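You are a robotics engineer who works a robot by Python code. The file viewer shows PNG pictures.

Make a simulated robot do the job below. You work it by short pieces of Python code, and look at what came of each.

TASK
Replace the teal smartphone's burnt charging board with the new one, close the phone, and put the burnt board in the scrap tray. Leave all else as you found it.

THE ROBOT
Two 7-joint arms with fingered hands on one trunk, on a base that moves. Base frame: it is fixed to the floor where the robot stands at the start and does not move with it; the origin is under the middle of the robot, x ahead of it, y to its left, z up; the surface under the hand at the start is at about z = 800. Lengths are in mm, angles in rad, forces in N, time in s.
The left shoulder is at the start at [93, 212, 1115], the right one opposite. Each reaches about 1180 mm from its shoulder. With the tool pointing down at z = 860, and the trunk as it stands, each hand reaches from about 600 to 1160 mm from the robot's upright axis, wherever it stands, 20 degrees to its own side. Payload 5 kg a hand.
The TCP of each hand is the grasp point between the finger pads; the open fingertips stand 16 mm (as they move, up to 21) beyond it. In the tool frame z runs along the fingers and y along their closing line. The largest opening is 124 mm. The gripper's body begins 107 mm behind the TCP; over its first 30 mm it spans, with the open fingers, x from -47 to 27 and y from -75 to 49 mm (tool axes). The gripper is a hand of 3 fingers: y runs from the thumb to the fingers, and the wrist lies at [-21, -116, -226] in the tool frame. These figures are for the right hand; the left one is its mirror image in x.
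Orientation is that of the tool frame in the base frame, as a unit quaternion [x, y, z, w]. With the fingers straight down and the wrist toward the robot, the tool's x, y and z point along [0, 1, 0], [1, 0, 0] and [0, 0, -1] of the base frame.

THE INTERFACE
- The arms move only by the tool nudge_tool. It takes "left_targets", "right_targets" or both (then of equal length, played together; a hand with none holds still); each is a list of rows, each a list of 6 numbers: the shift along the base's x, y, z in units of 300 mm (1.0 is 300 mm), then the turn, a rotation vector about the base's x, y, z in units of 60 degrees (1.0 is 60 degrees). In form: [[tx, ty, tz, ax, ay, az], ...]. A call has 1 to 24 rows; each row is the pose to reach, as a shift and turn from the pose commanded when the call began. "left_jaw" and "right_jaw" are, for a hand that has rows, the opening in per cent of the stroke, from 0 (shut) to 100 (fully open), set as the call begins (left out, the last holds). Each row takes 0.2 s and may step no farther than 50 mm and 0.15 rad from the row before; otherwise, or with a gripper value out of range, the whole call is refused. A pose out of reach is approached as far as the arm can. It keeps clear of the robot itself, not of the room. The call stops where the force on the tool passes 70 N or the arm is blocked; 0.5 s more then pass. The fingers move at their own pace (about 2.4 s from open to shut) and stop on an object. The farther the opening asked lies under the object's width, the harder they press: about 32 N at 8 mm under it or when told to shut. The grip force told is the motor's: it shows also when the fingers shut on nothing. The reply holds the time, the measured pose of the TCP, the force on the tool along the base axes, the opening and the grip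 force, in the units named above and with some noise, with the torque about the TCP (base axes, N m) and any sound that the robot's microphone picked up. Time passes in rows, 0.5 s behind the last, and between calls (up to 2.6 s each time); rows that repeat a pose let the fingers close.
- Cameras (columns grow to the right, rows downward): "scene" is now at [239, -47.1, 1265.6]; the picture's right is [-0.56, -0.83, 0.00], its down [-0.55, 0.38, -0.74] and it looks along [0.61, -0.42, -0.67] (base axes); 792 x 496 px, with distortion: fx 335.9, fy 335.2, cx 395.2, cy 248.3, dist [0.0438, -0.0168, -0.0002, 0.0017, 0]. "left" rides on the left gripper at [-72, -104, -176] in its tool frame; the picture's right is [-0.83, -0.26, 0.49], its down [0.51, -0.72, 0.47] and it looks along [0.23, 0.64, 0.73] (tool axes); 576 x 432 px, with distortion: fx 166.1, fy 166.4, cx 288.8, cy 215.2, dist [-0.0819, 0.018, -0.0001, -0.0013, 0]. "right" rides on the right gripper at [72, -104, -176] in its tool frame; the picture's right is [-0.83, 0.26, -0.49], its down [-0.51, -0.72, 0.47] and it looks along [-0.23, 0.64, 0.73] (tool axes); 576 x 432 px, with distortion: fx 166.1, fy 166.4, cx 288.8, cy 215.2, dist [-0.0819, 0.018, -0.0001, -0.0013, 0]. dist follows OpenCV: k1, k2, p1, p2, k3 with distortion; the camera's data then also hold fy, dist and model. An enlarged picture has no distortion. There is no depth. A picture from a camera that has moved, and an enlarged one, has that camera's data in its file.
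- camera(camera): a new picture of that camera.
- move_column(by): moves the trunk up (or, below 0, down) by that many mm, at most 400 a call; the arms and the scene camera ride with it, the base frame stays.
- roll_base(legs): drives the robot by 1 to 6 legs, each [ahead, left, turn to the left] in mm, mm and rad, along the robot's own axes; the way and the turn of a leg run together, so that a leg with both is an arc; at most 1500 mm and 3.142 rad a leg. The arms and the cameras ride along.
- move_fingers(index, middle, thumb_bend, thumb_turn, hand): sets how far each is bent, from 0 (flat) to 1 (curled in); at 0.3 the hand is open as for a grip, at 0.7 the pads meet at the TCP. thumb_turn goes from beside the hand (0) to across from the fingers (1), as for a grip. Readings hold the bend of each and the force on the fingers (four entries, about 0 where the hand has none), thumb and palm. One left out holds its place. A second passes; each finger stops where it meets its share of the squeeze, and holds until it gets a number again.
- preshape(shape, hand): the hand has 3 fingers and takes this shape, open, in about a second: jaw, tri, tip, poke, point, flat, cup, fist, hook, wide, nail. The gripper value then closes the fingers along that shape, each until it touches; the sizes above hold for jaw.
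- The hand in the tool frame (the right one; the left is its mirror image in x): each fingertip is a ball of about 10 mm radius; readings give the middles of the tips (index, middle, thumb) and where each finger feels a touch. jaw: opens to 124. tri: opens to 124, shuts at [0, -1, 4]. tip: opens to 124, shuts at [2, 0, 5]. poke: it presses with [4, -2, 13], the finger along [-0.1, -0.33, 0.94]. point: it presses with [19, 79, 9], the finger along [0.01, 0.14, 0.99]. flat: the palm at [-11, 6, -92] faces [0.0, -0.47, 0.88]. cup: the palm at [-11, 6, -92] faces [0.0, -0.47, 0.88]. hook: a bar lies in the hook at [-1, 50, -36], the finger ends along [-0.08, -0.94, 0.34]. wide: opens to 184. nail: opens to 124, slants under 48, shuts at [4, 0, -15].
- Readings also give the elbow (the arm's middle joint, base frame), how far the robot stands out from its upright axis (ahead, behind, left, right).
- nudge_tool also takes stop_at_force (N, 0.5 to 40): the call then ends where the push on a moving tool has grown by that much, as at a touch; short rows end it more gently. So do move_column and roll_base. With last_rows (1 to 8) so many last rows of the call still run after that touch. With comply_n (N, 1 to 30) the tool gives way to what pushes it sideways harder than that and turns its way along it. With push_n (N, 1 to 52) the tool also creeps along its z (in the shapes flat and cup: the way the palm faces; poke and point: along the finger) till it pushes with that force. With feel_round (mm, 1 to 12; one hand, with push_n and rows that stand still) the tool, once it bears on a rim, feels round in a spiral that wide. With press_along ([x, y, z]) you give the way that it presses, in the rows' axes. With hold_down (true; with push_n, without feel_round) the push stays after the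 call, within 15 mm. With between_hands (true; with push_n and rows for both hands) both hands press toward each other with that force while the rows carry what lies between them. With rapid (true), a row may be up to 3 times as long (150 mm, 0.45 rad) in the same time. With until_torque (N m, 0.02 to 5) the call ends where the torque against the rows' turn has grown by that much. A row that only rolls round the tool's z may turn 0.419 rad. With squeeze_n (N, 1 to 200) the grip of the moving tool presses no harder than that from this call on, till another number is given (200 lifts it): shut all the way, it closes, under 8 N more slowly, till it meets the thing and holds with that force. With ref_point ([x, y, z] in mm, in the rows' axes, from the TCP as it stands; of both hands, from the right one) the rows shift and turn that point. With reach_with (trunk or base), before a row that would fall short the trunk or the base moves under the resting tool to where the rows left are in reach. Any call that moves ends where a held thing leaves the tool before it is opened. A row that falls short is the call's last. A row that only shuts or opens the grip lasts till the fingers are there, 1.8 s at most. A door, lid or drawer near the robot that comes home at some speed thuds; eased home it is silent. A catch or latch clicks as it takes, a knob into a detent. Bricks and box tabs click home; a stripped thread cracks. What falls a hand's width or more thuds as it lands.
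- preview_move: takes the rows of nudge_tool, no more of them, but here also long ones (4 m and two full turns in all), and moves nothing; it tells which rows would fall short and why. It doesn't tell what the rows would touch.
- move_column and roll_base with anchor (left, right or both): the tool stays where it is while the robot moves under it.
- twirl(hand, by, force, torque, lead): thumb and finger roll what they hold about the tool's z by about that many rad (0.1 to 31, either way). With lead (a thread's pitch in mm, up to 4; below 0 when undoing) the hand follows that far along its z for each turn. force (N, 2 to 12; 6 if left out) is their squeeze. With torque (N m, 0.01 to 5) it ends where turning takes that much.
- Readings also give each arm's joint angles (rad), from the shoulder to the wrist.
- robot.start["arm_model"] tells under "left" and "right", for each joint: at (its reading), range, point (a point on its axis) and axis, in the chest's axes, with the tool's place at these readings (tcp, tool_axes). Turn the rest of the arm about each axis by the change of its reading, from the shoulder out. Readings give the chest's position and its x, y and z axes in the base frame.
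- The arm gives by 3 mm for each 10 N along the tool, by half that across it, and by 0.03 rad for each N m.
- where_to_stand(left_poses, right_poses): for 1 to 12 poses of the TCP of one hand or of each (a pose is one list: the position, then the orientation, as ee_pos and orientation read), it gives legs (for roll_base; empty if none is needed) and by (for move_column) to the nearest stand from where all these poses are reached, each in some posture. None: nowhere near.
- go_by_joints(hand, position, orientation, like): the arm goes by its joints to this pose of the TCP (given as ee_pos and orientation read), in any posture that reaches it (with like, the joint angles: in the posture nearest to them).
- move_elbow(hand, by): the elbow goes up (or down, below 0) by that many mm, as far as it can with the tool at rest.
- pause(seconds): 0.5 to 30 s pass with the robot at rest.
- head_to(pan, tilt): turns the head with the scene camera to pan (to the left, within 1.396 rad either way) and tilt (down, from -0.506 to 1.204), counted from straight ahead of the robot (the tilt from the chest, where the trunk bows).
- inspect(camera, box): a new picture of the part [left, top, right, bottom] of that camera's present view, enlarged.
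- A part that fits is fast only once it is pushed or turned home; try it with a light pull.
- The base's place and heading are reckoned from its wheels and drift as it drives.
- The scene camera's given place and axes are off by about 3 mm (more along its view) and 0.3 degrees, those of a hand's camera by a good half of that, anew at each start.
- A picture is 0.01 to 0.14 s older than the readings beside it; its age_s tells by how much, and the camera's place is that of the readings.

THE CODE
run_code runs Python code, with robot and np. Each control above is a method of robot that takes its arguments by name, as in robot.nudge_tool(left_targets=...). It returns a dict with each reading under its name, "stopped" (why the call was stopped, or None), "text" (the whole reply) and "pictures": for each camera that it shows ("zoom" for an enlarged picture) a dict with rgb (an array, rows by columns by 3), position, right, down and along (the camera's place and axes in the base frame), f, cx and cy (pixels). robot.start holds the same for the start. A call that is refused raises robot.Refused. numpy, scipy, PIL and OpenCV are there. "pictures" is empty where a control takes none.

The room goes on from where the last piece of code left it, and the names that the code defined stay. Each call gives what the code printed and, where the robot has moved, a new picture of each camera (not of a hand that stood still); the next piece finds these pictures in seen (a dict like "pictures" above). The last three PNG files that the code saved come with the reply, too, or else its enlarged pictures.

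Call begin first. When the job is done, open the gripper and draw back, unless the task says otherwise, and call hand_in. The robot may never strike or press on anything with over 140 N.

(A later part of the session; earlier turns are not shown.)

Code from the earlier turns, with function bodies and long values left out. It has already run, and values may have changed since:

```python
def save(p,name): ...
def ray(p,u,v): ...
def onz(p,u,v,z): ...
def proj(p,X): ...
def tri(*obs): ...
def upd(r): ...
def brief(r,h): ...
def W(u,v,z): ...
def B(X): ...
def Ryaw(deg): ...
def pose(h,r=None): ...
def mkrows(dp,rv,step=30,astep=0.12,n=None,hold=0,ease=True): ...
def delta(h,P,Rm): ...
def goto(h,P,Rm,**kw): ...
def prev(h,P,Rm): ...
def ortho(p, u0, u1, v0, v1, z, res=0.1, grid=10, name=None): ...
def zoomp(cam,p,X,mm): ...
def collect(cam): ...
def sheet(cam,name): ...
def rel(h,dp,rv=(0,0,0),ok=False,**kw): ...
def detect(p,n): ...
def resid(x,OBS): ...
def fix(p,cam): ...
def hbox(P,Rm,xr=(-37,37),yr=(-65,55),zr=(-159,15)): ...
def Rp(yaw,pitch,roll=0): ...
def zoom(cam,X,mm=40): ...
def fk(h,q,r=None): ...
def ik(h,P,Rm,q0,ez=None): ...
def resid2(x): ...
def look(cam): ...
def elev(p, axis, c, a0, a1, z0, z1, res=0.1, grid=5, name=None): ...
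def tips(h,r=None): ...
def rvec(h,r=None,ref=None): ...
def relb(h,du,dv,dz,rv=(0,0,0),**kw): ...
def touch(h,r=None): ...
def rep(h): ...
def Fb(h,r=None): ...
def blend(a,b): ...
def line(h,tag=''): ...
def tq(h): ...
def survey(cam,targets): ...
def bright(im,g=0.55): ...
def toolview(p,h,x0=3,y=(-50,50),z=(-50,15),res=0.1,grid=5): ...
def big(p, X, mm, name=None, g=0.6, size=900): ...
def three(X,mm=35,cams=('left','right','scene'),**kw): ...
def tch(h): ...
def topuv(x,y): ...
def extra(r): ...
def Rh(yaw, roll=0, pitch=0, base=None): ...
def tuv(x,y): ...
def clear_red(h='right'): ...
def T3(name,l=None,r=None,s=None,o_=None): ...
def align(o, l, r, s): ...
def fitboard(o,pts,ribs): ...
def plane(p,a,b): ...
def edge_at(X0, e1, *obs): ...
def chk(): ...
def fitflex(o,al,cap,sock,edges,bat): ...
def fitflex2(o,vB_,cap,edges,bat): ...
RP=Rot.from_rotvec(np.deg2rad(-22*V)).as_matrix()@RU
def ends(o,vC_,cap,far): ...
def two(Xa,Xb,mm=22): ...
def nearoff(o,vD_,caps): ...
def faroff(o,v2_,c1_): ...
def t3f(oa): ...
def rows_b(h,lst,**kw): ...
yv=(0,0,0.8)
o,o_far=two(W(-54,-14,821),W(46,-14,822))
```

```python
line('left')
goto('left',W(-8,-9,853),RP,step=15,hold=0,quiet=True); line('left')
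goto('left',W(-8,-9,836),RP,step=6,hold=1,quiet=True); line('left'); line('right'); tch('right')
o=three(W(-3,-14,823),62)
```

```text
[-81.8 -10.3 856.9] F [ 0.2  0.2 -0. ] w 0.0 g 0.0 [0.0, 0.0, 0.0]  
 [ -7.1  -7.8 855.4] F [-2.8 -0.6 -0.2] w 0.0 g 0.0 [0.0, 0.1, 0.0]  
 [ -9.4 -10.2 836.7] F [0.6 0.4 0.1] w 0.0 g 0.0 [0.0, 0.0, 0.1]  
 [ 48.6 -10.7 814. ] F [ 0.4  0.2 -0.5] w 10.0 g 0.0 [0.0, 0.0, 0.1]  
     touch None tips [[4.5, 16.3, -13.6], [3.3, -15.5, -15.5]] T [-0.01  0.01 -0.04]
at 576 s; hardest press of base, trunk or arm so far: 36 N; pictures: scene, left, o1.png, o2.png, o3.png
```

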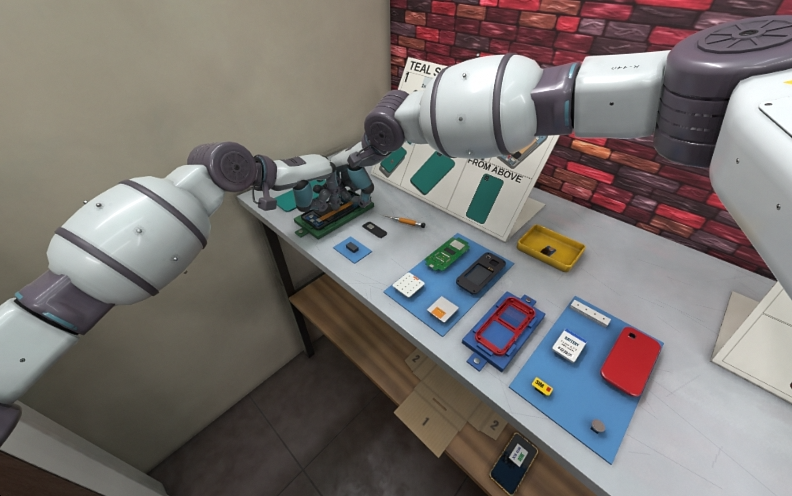

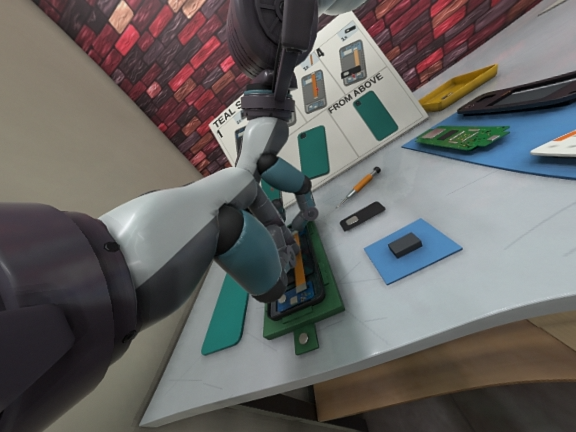

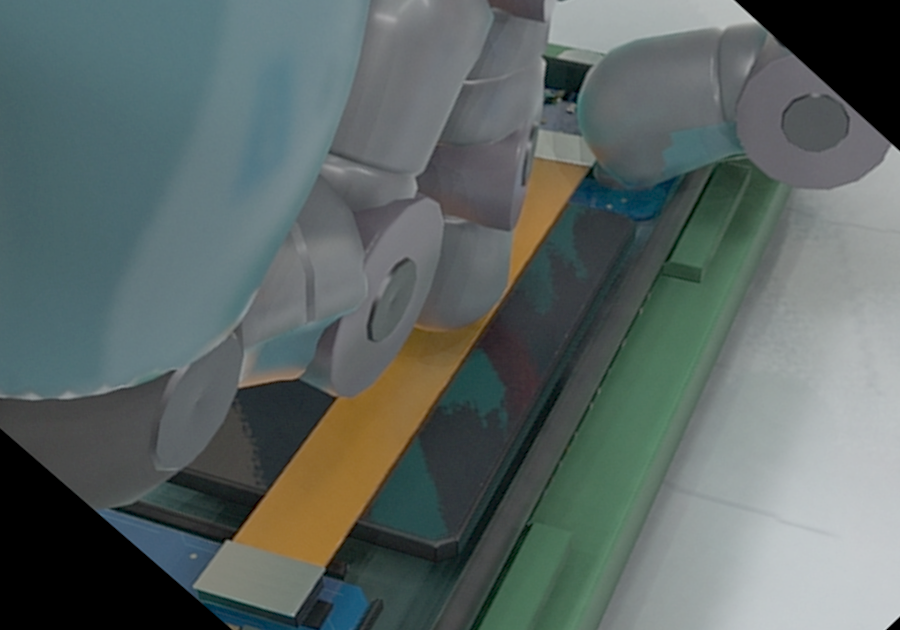

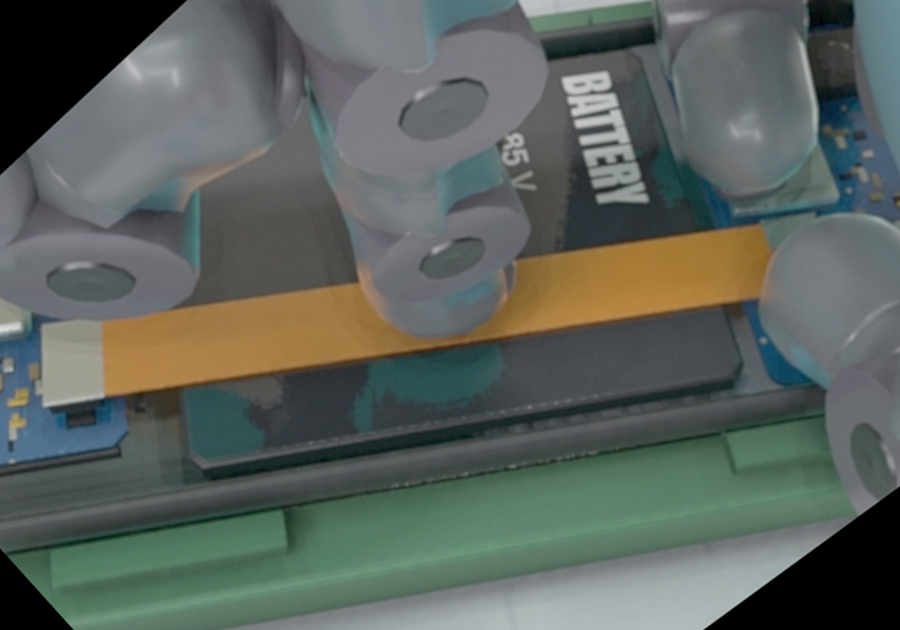

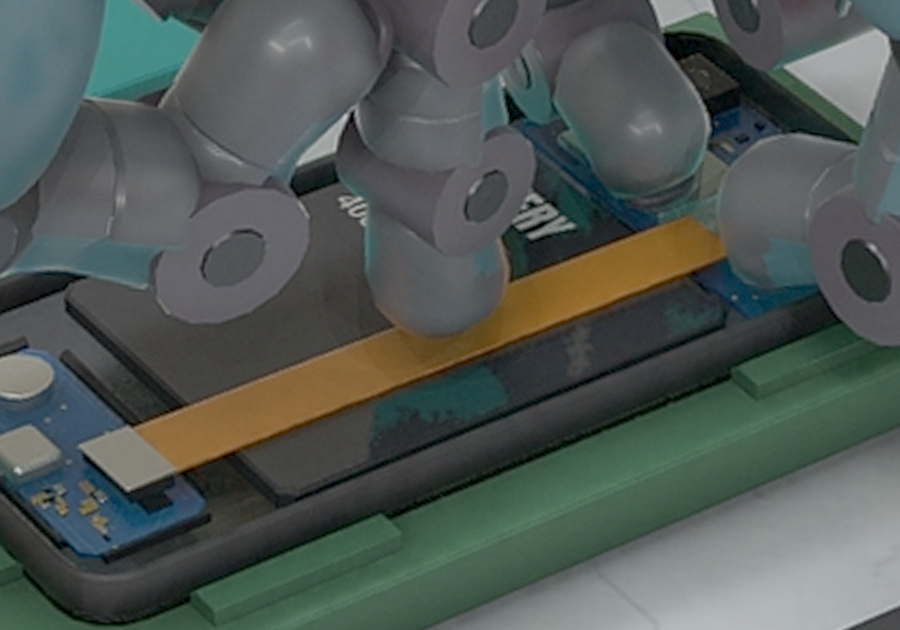

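```python
relb('left',0,0.6,-4,n=3,hold=1,quiet=True); line('left')
relb('left',0,0,-3,n=4,hold=1,quiet=True,stop_at_force=2,ok=True); line('left'); tch('left'); line('right'); tch('right')
o,o_far=two(W(-54,-14,821),W(46,-14,822))
```

```text
[ -8.2  -9.  831.4] F [0.6 0.3 1.3] w 0.0 g 0.1 [0.2, 0.0, 0.0]  
 [ -9.   -9.4 831.2] F [ 0.3 -0.3  0. ] w 0.0 g 0.0 [0.7, 0.0, 0.0] ['heard: snap'] stopped in row 4 (left hand): the force on the tool changed by as much as was asked; the c
     touch [[-3.9, -1.2, 11.9], None, None] tips [[-3.3, 1.7, 4.2], [-8.0, -4.2, -51.1]] T [ 0.01 -0.02  0.02]
 [ 49.  -10.2 814. ] F [ 0.6 -0.8 -0.9] w 10.0 g 0.1 [0.4, 0.1, 3.5] ['heard: snap'] stopped in row 4 (left hand): the force on the tool changed by as much as was asked; the c
     touch [[9.5, 9.6, -4.3], None, [1.4, -12.5, -5.0]] tips [[4.5, 14.6, -13.8], [3.3, -15.5, -15.5]] T [0.05 0.05 0.  ]
at 578 s; hardest press of base, trunk or arm so far: 36 N; pictures: scene, left, p1.png, p2.png, p3.png
```

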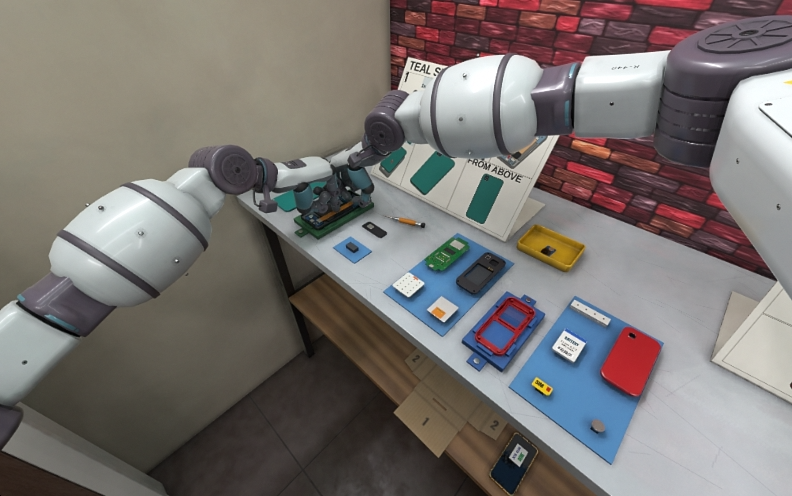

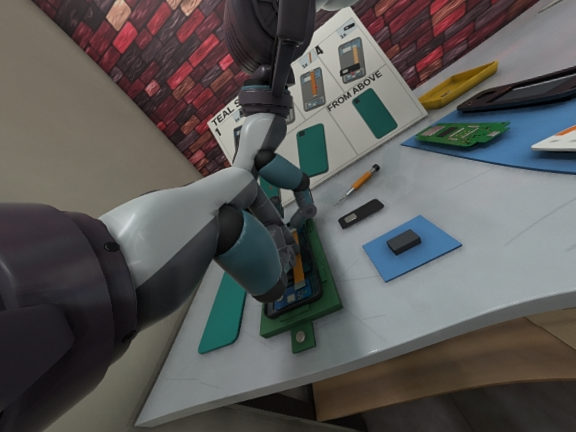

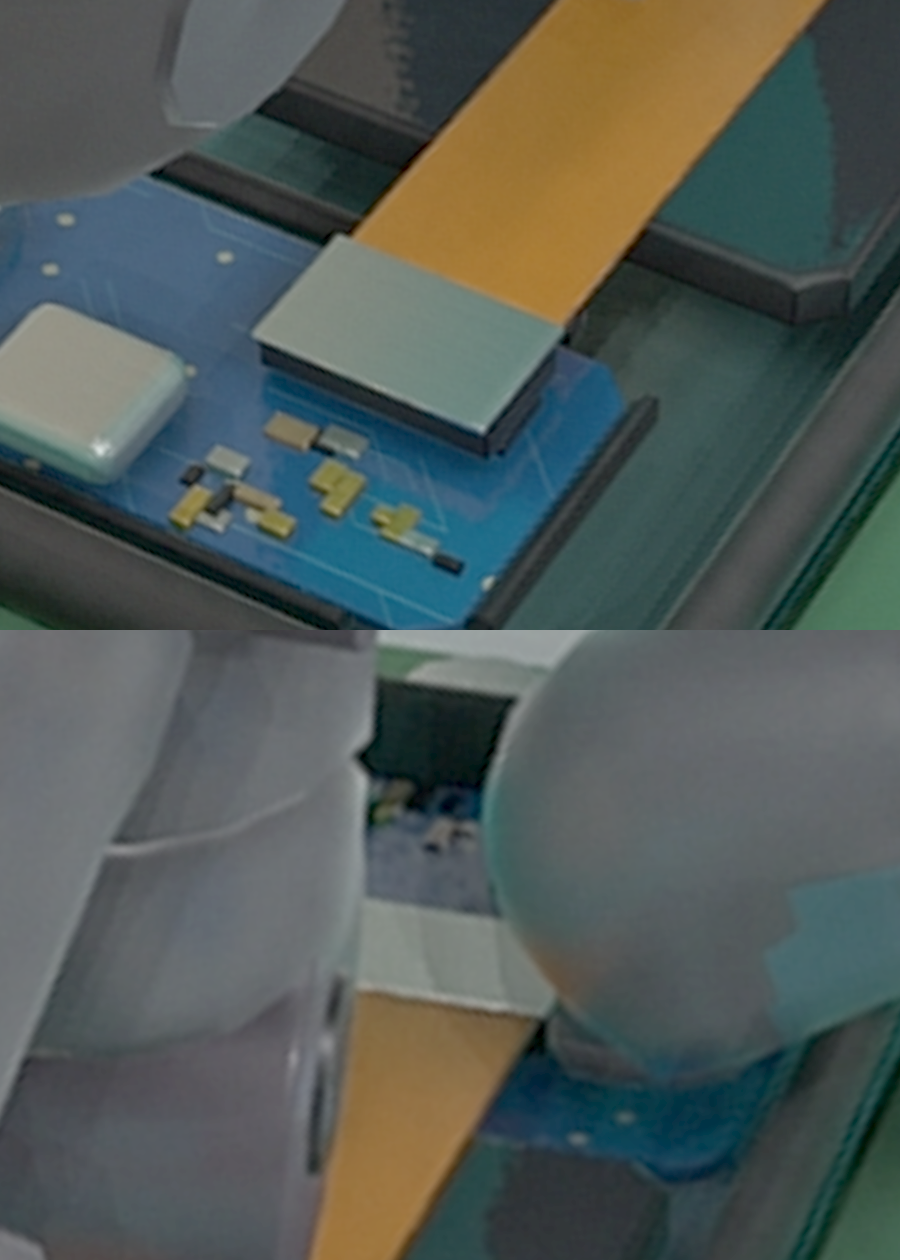

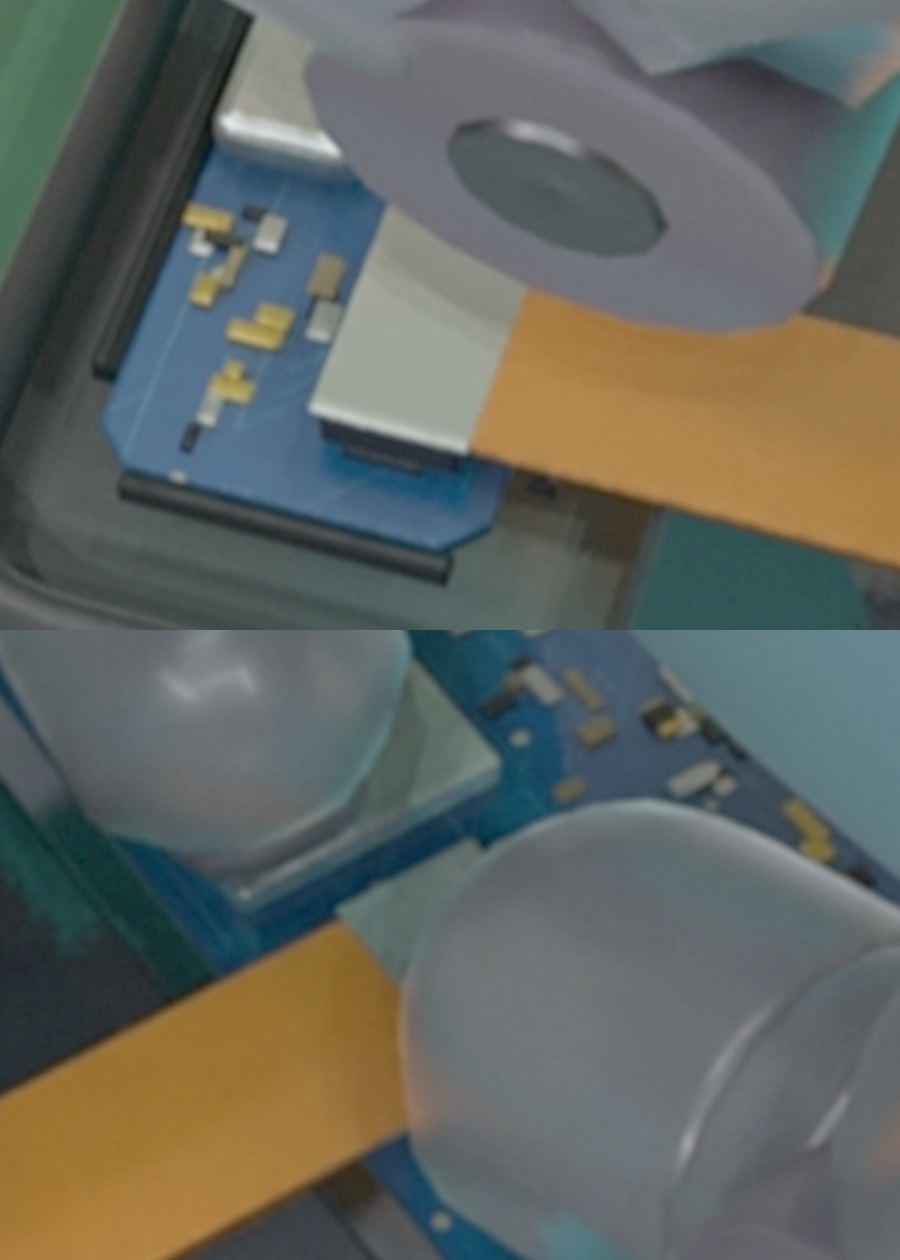

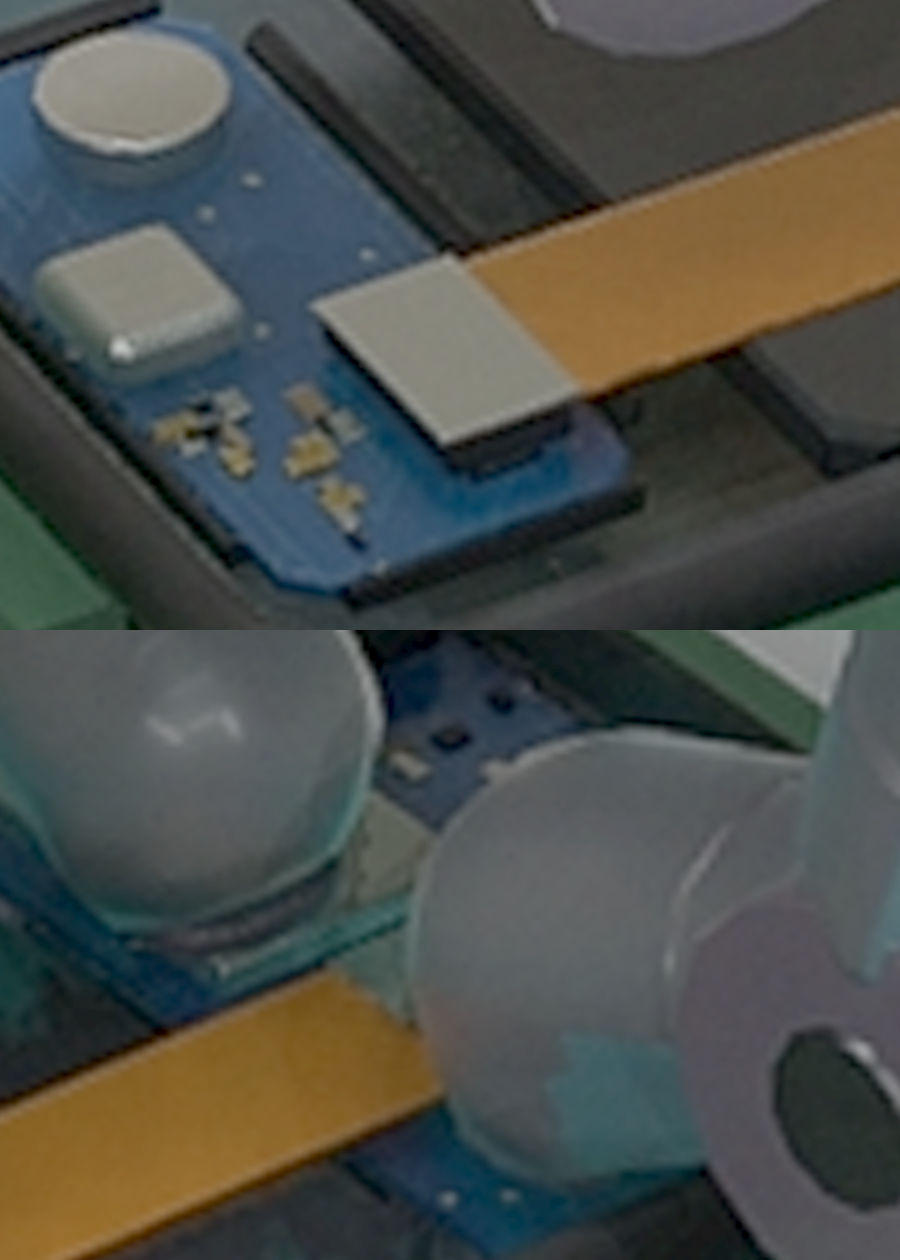

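```python
r=relb('left',0,0,0,n=1,hold=7,quiet=True,push_n=6,press_along=[0,0,-1],hold_down=True,ok=True); line('left'); tch('left')
relb('right',0,-1.2,0.3,n=1,hold=1,quiet=True); line('right'); tch('right')
relb('right',5,-0.3,0,n=3,hold=0,quiet=True); line('right'); tch('right'); line('left')
o,o_far=two(W(-54,-14,821),W(46,-14,822))
```

```text
[ -8.6  -9.4 831.3] F [-0.1  0.7  5.6] w 0.0 g 0.0 [6.2, 0.0, 0.0] ['left_still pressing with: 6'] 
     touch [[-7.8, 3.4, 15.4], None, None] tips [[-5.4, 1.7, 4.1], [-8.0, -4.2, -51.1]] T [-0.02 -0.06  0.02]
 [ 49.5 -11.5 812.7] F [ 0.5 -1.  -1.3] w 9.7 g 0.1 [0.4, 0.1, 6.5] ['left_still pressing with: 6'] 
     touch [None, None, [1.4, -11.6, -5.8]] tips [[4.5, 14.6, -13.8], [2.7, -14.7, -16.0]] T [-0.02  0.02 -0.02]
 [ 53.4 -13.8 813.4] F [-3.1  1.3 -4.8] w 8.9 g 0.1 [1.0, 0.0, 9.5] ['left_still pressing with: 6'] 
     touch [[10.6, 10.4, -5.4], None, [5.1, -11.2, -6.5]] tips [[5.9, 13.5, -14.5], [3.2, -14.7, -17.7]] T [ 0.02 -0.01 -0.03]
 [ -8.   -9.9 832. ] F [ 2.3 -1.2  9.1] w 0.0 g 0.0 [7.6, 0.1, 0.0] ['left_still pressing with: 6']
at 582 s; hardest press of base, trunk or arm so far: 36 N; pictures: scene, right, p1.png, p2.png, p3.png
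```

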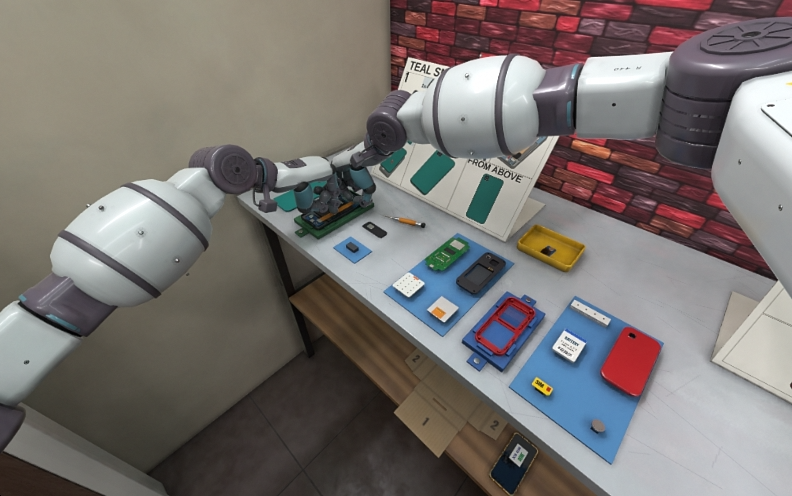

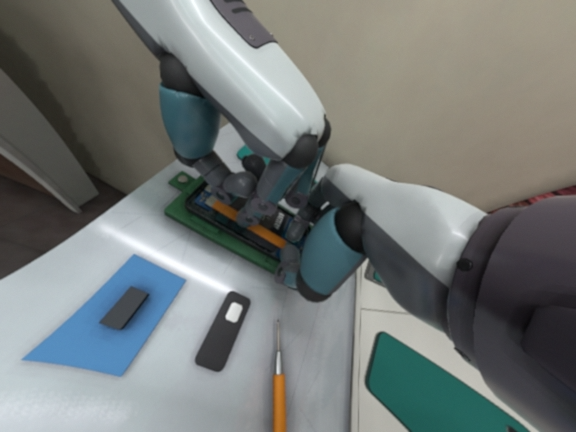

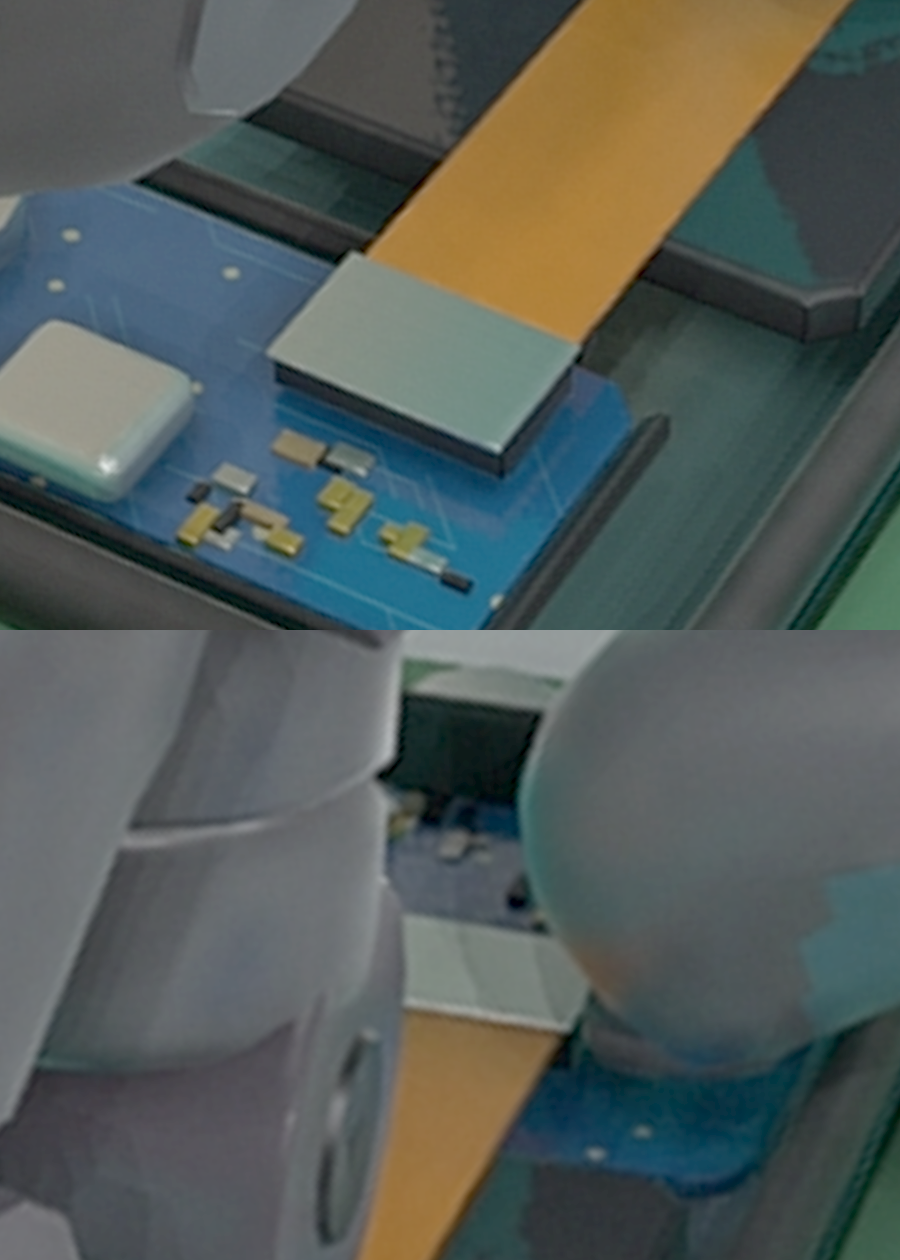

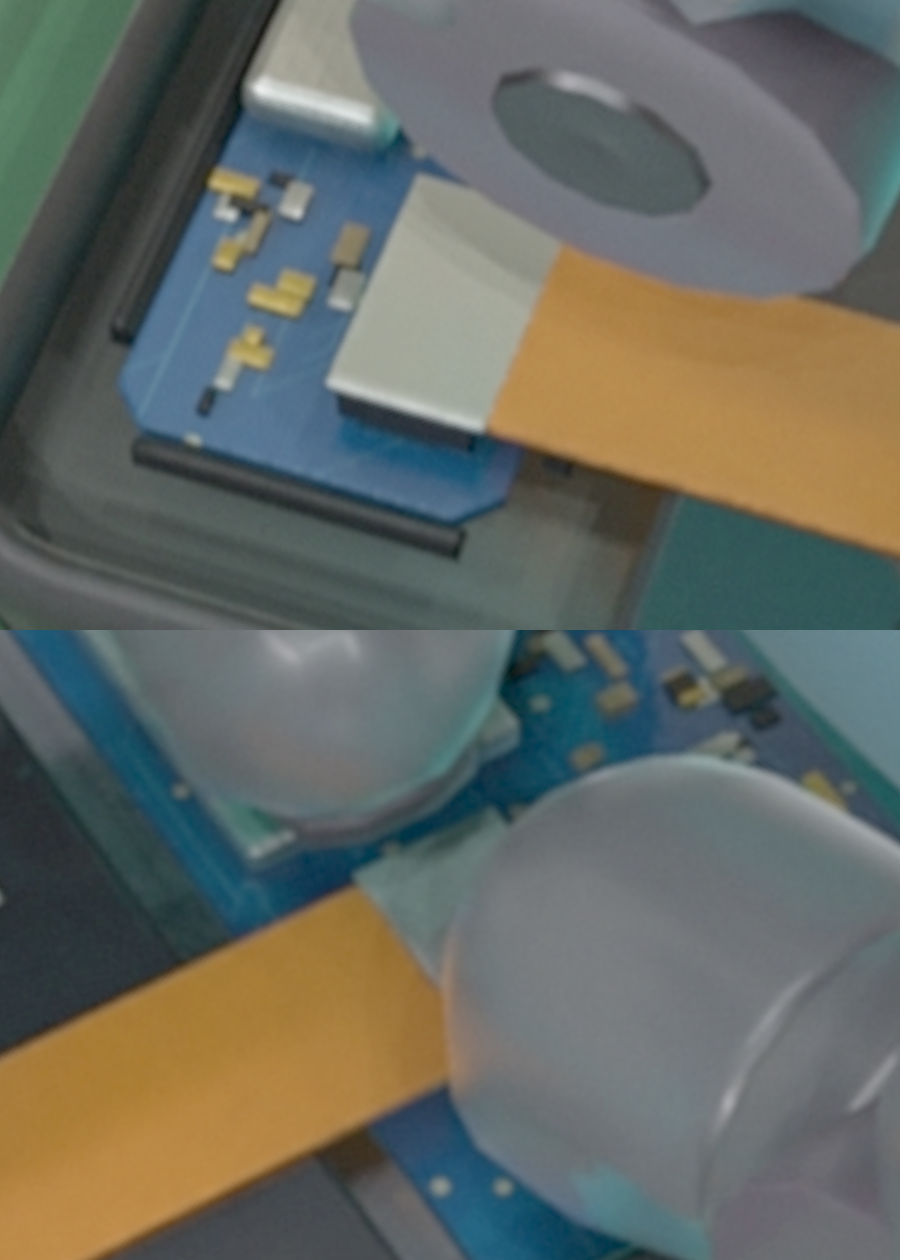

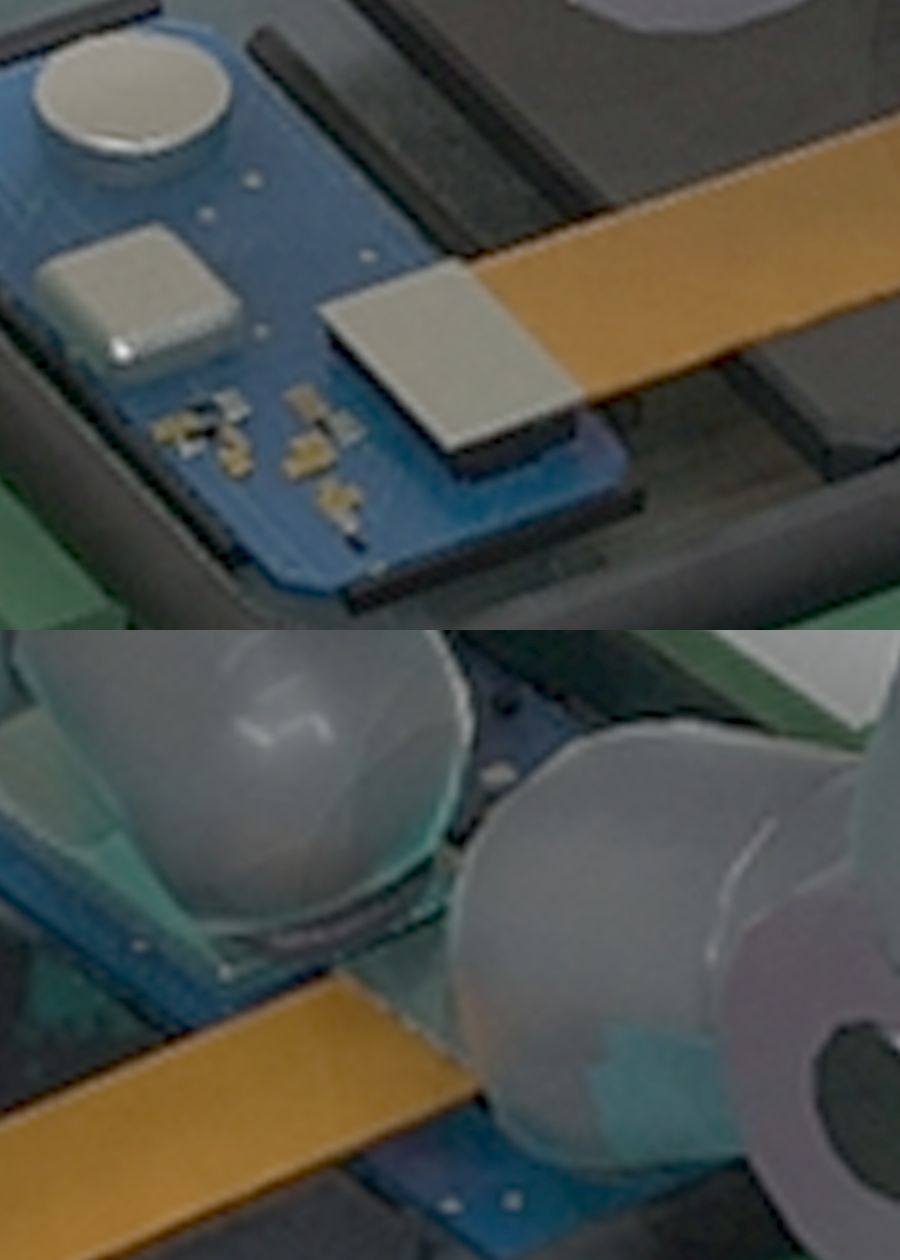

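```python
relb('right',0,0,-0.8,n=1,hold=1,quiet=True); line('right'); tch('right')
relb('right',4,0,0,n=3,hold=0,quiet=True); line('right'); tch('right'); line('left')
relb('right',5,0,0,n=3,hold=1,quiet=True); line('right'); tch('right'); line('left')
o,o_far=two(W(-54,-14,821),W(50,-14,822))
```

```text
[ 53.7 -14.  813.4] F [-0.5  0.8 -2.2] w 9.7 g 0.2 [1.4, 0.0, 5.3] ['left_still pressing with: 6'] 
     touch [[10.5, 10.5, -5.1], None, [2.2, -10.5, -7.3]] tips [[5.9, 15.5, -15.2], [2.0, -15.1, -16.9]] T [ 0.02  0.03 -0.05]
 [ 57.4 -12.4 813.7] F [0.1 0.4 1.9] w 10.3 g 0.1 [0.1, 0.0, 1.9] ['left_still pressing with: 6'] 
     touch [None, None, [3.0, -20.9, -7.2]] tips [[5.6, 14.6, -15.1], [3.3, -16.0, -16.8]] T [-0.06  0.03  0.  ]
 [-10.1  -9.  831.2] F [-2.2  0.1  6.3] w 0.0 g 0.1 [5.9, 0.0, 0.0] ['left_still pressing with: 6'] 
 [ 63.  -12.5 814.2] F [0.3 0.5 0.4] w 10.2 g 0.0 [0.1, 0.0, 0.3] ['left_still pressing with: 6'] 
     touch None tips [[5.6, 14.6, -15.1], [2.2, -14.9, -17.2]] T [0.05 0.   0.  ]
 [-10.5  -8.9 831. ] F [-3.7 -0.6  7.8] w 0.0 g 0.0 [7.1, 0.0, 0.0] ['left_still pressing with: 6']
at 586 s; hardest press of base, trunk or arm so far: 36 N; pictures: scene, right, p1.png, p2.png, p3.png
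```

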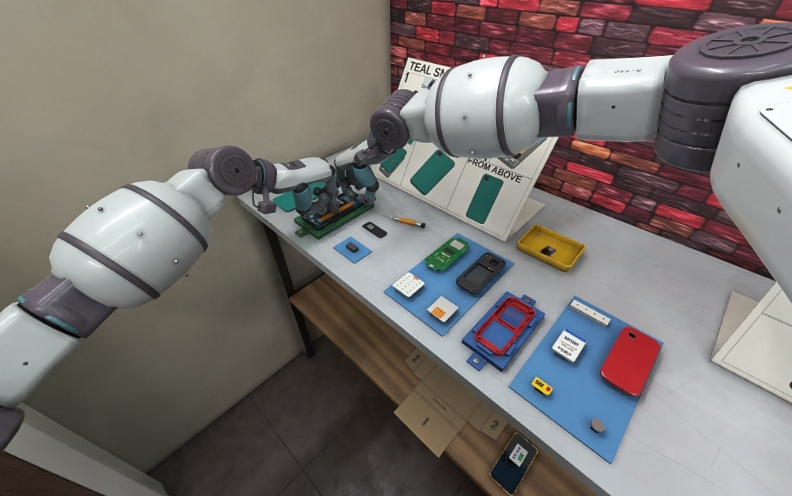

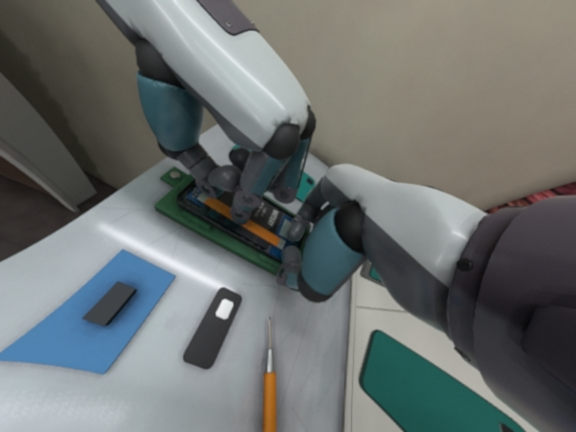

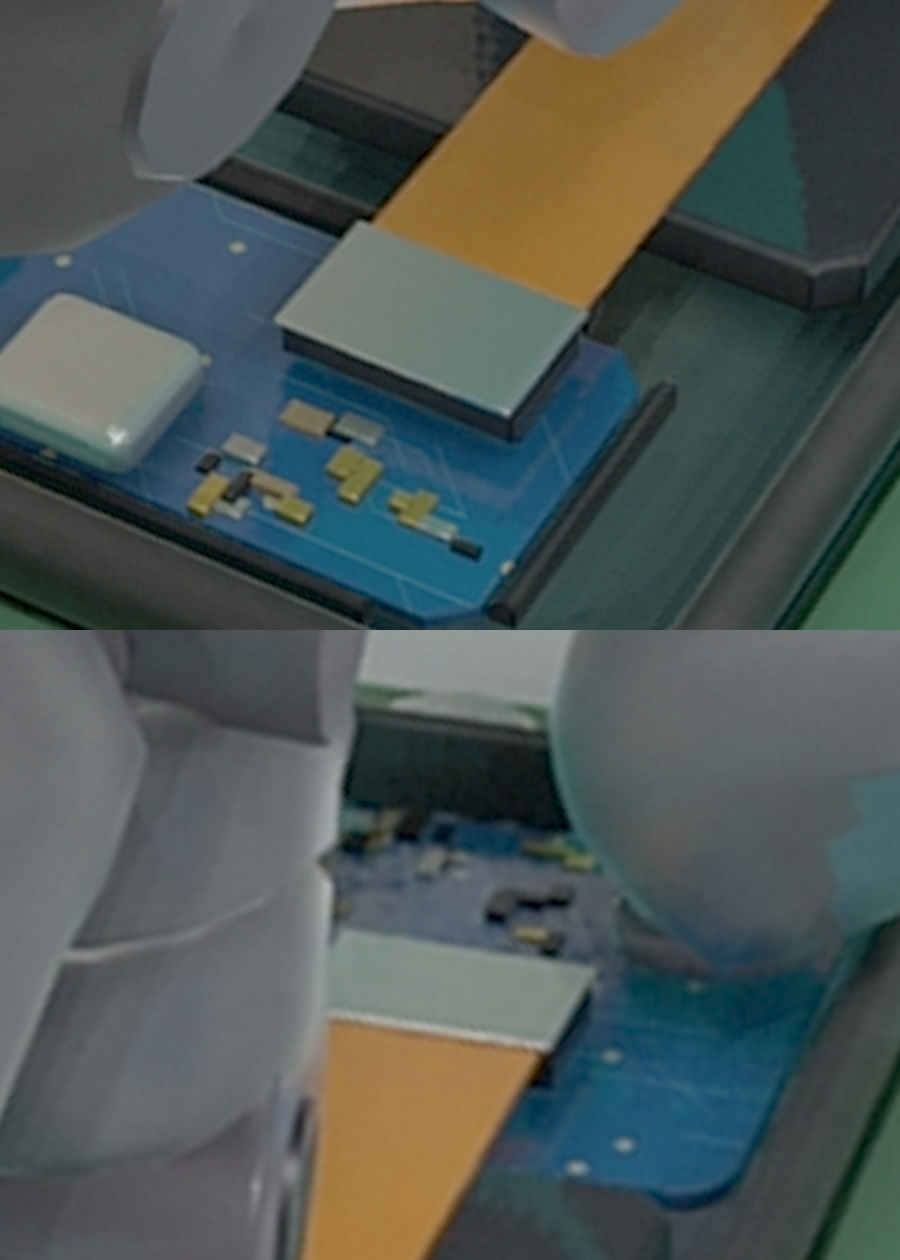

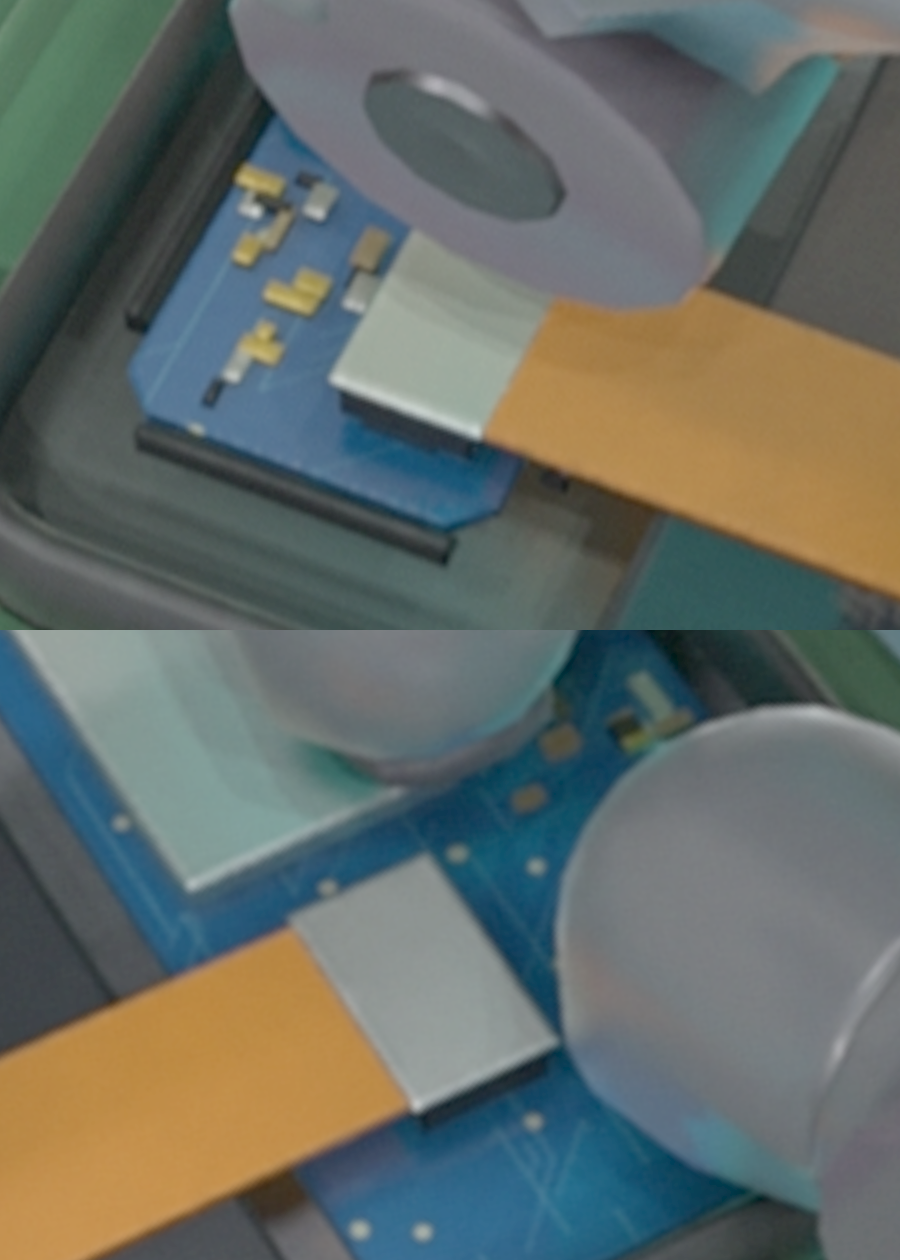

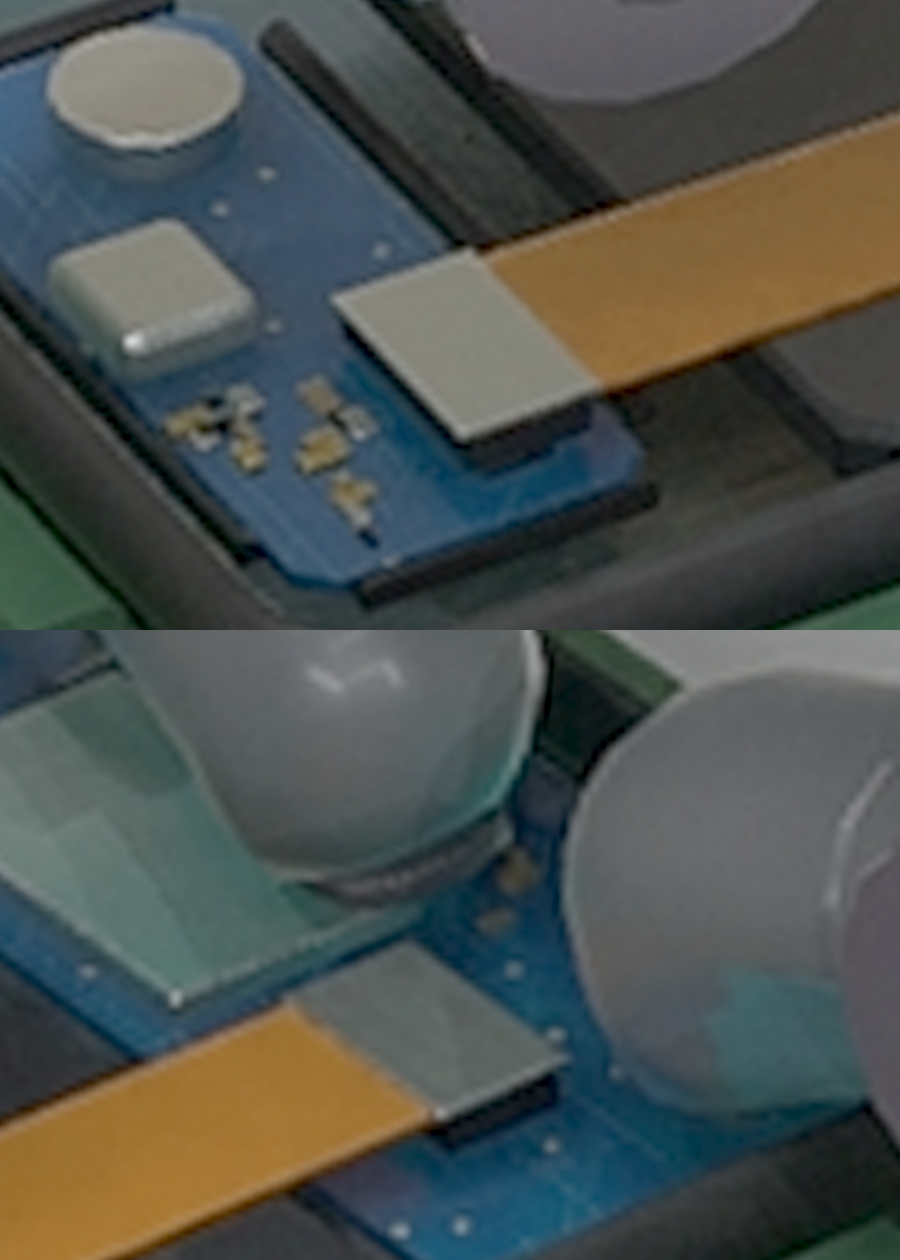

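```python
relb('right',0,0,8,n=4,hold=0,quiet=True); line('right'); tch('right')
relb('right',10,10,40,n=4,hold=0,quiet=True); line('right')
relb('left',0,0,12,n=3,hold=0,quiet=True); line('left'); tch('left')
relb('left',-85,0,25,n=5,hold=1,quiet=True); line('left')
o,o_far=two(W(-54,-14,821),W(47,-14,822))
```

```text
[ 63.1 -12.  821.8] F [-0.   0.7  0. ] w 10.3 g 0.0 [0.1, 0.0, 0.0] ['left_still pressing with: 6'] 
     touch None tips [[5.6, 14.6, -15.1], [3.2, -15.6, -17.8]] T [0.01 0.01 0.04]
 [ 73.8  -3.3 860.1] F [-0.2  1.   0.6] w 10.3 g 0.1 [0.0, 0.0, 0.0] ['left_still pressing with: 6'] 
 [ -9.4  -8.9 840. ] F [-0.6  0.1  0.7] w 0.0 g 0.0 [0.1, 0.0, 0.0]  
     touch None tips [[-4.3, 0.7, 3.5], [-8.5, -4.0, -50.0]] T [ 0.   -0.01  0.01]
 [-93.7  -9.9 863.9] F [-0.6 -0.1 -0.7] w 0.0 g 0.1 [0.0, 0.0, 0.0]
at 592 s; hardest press of base, trunk or arm so far: 36 N; pictures: scene, right, left, p1.png, p2.png, p3.png
```

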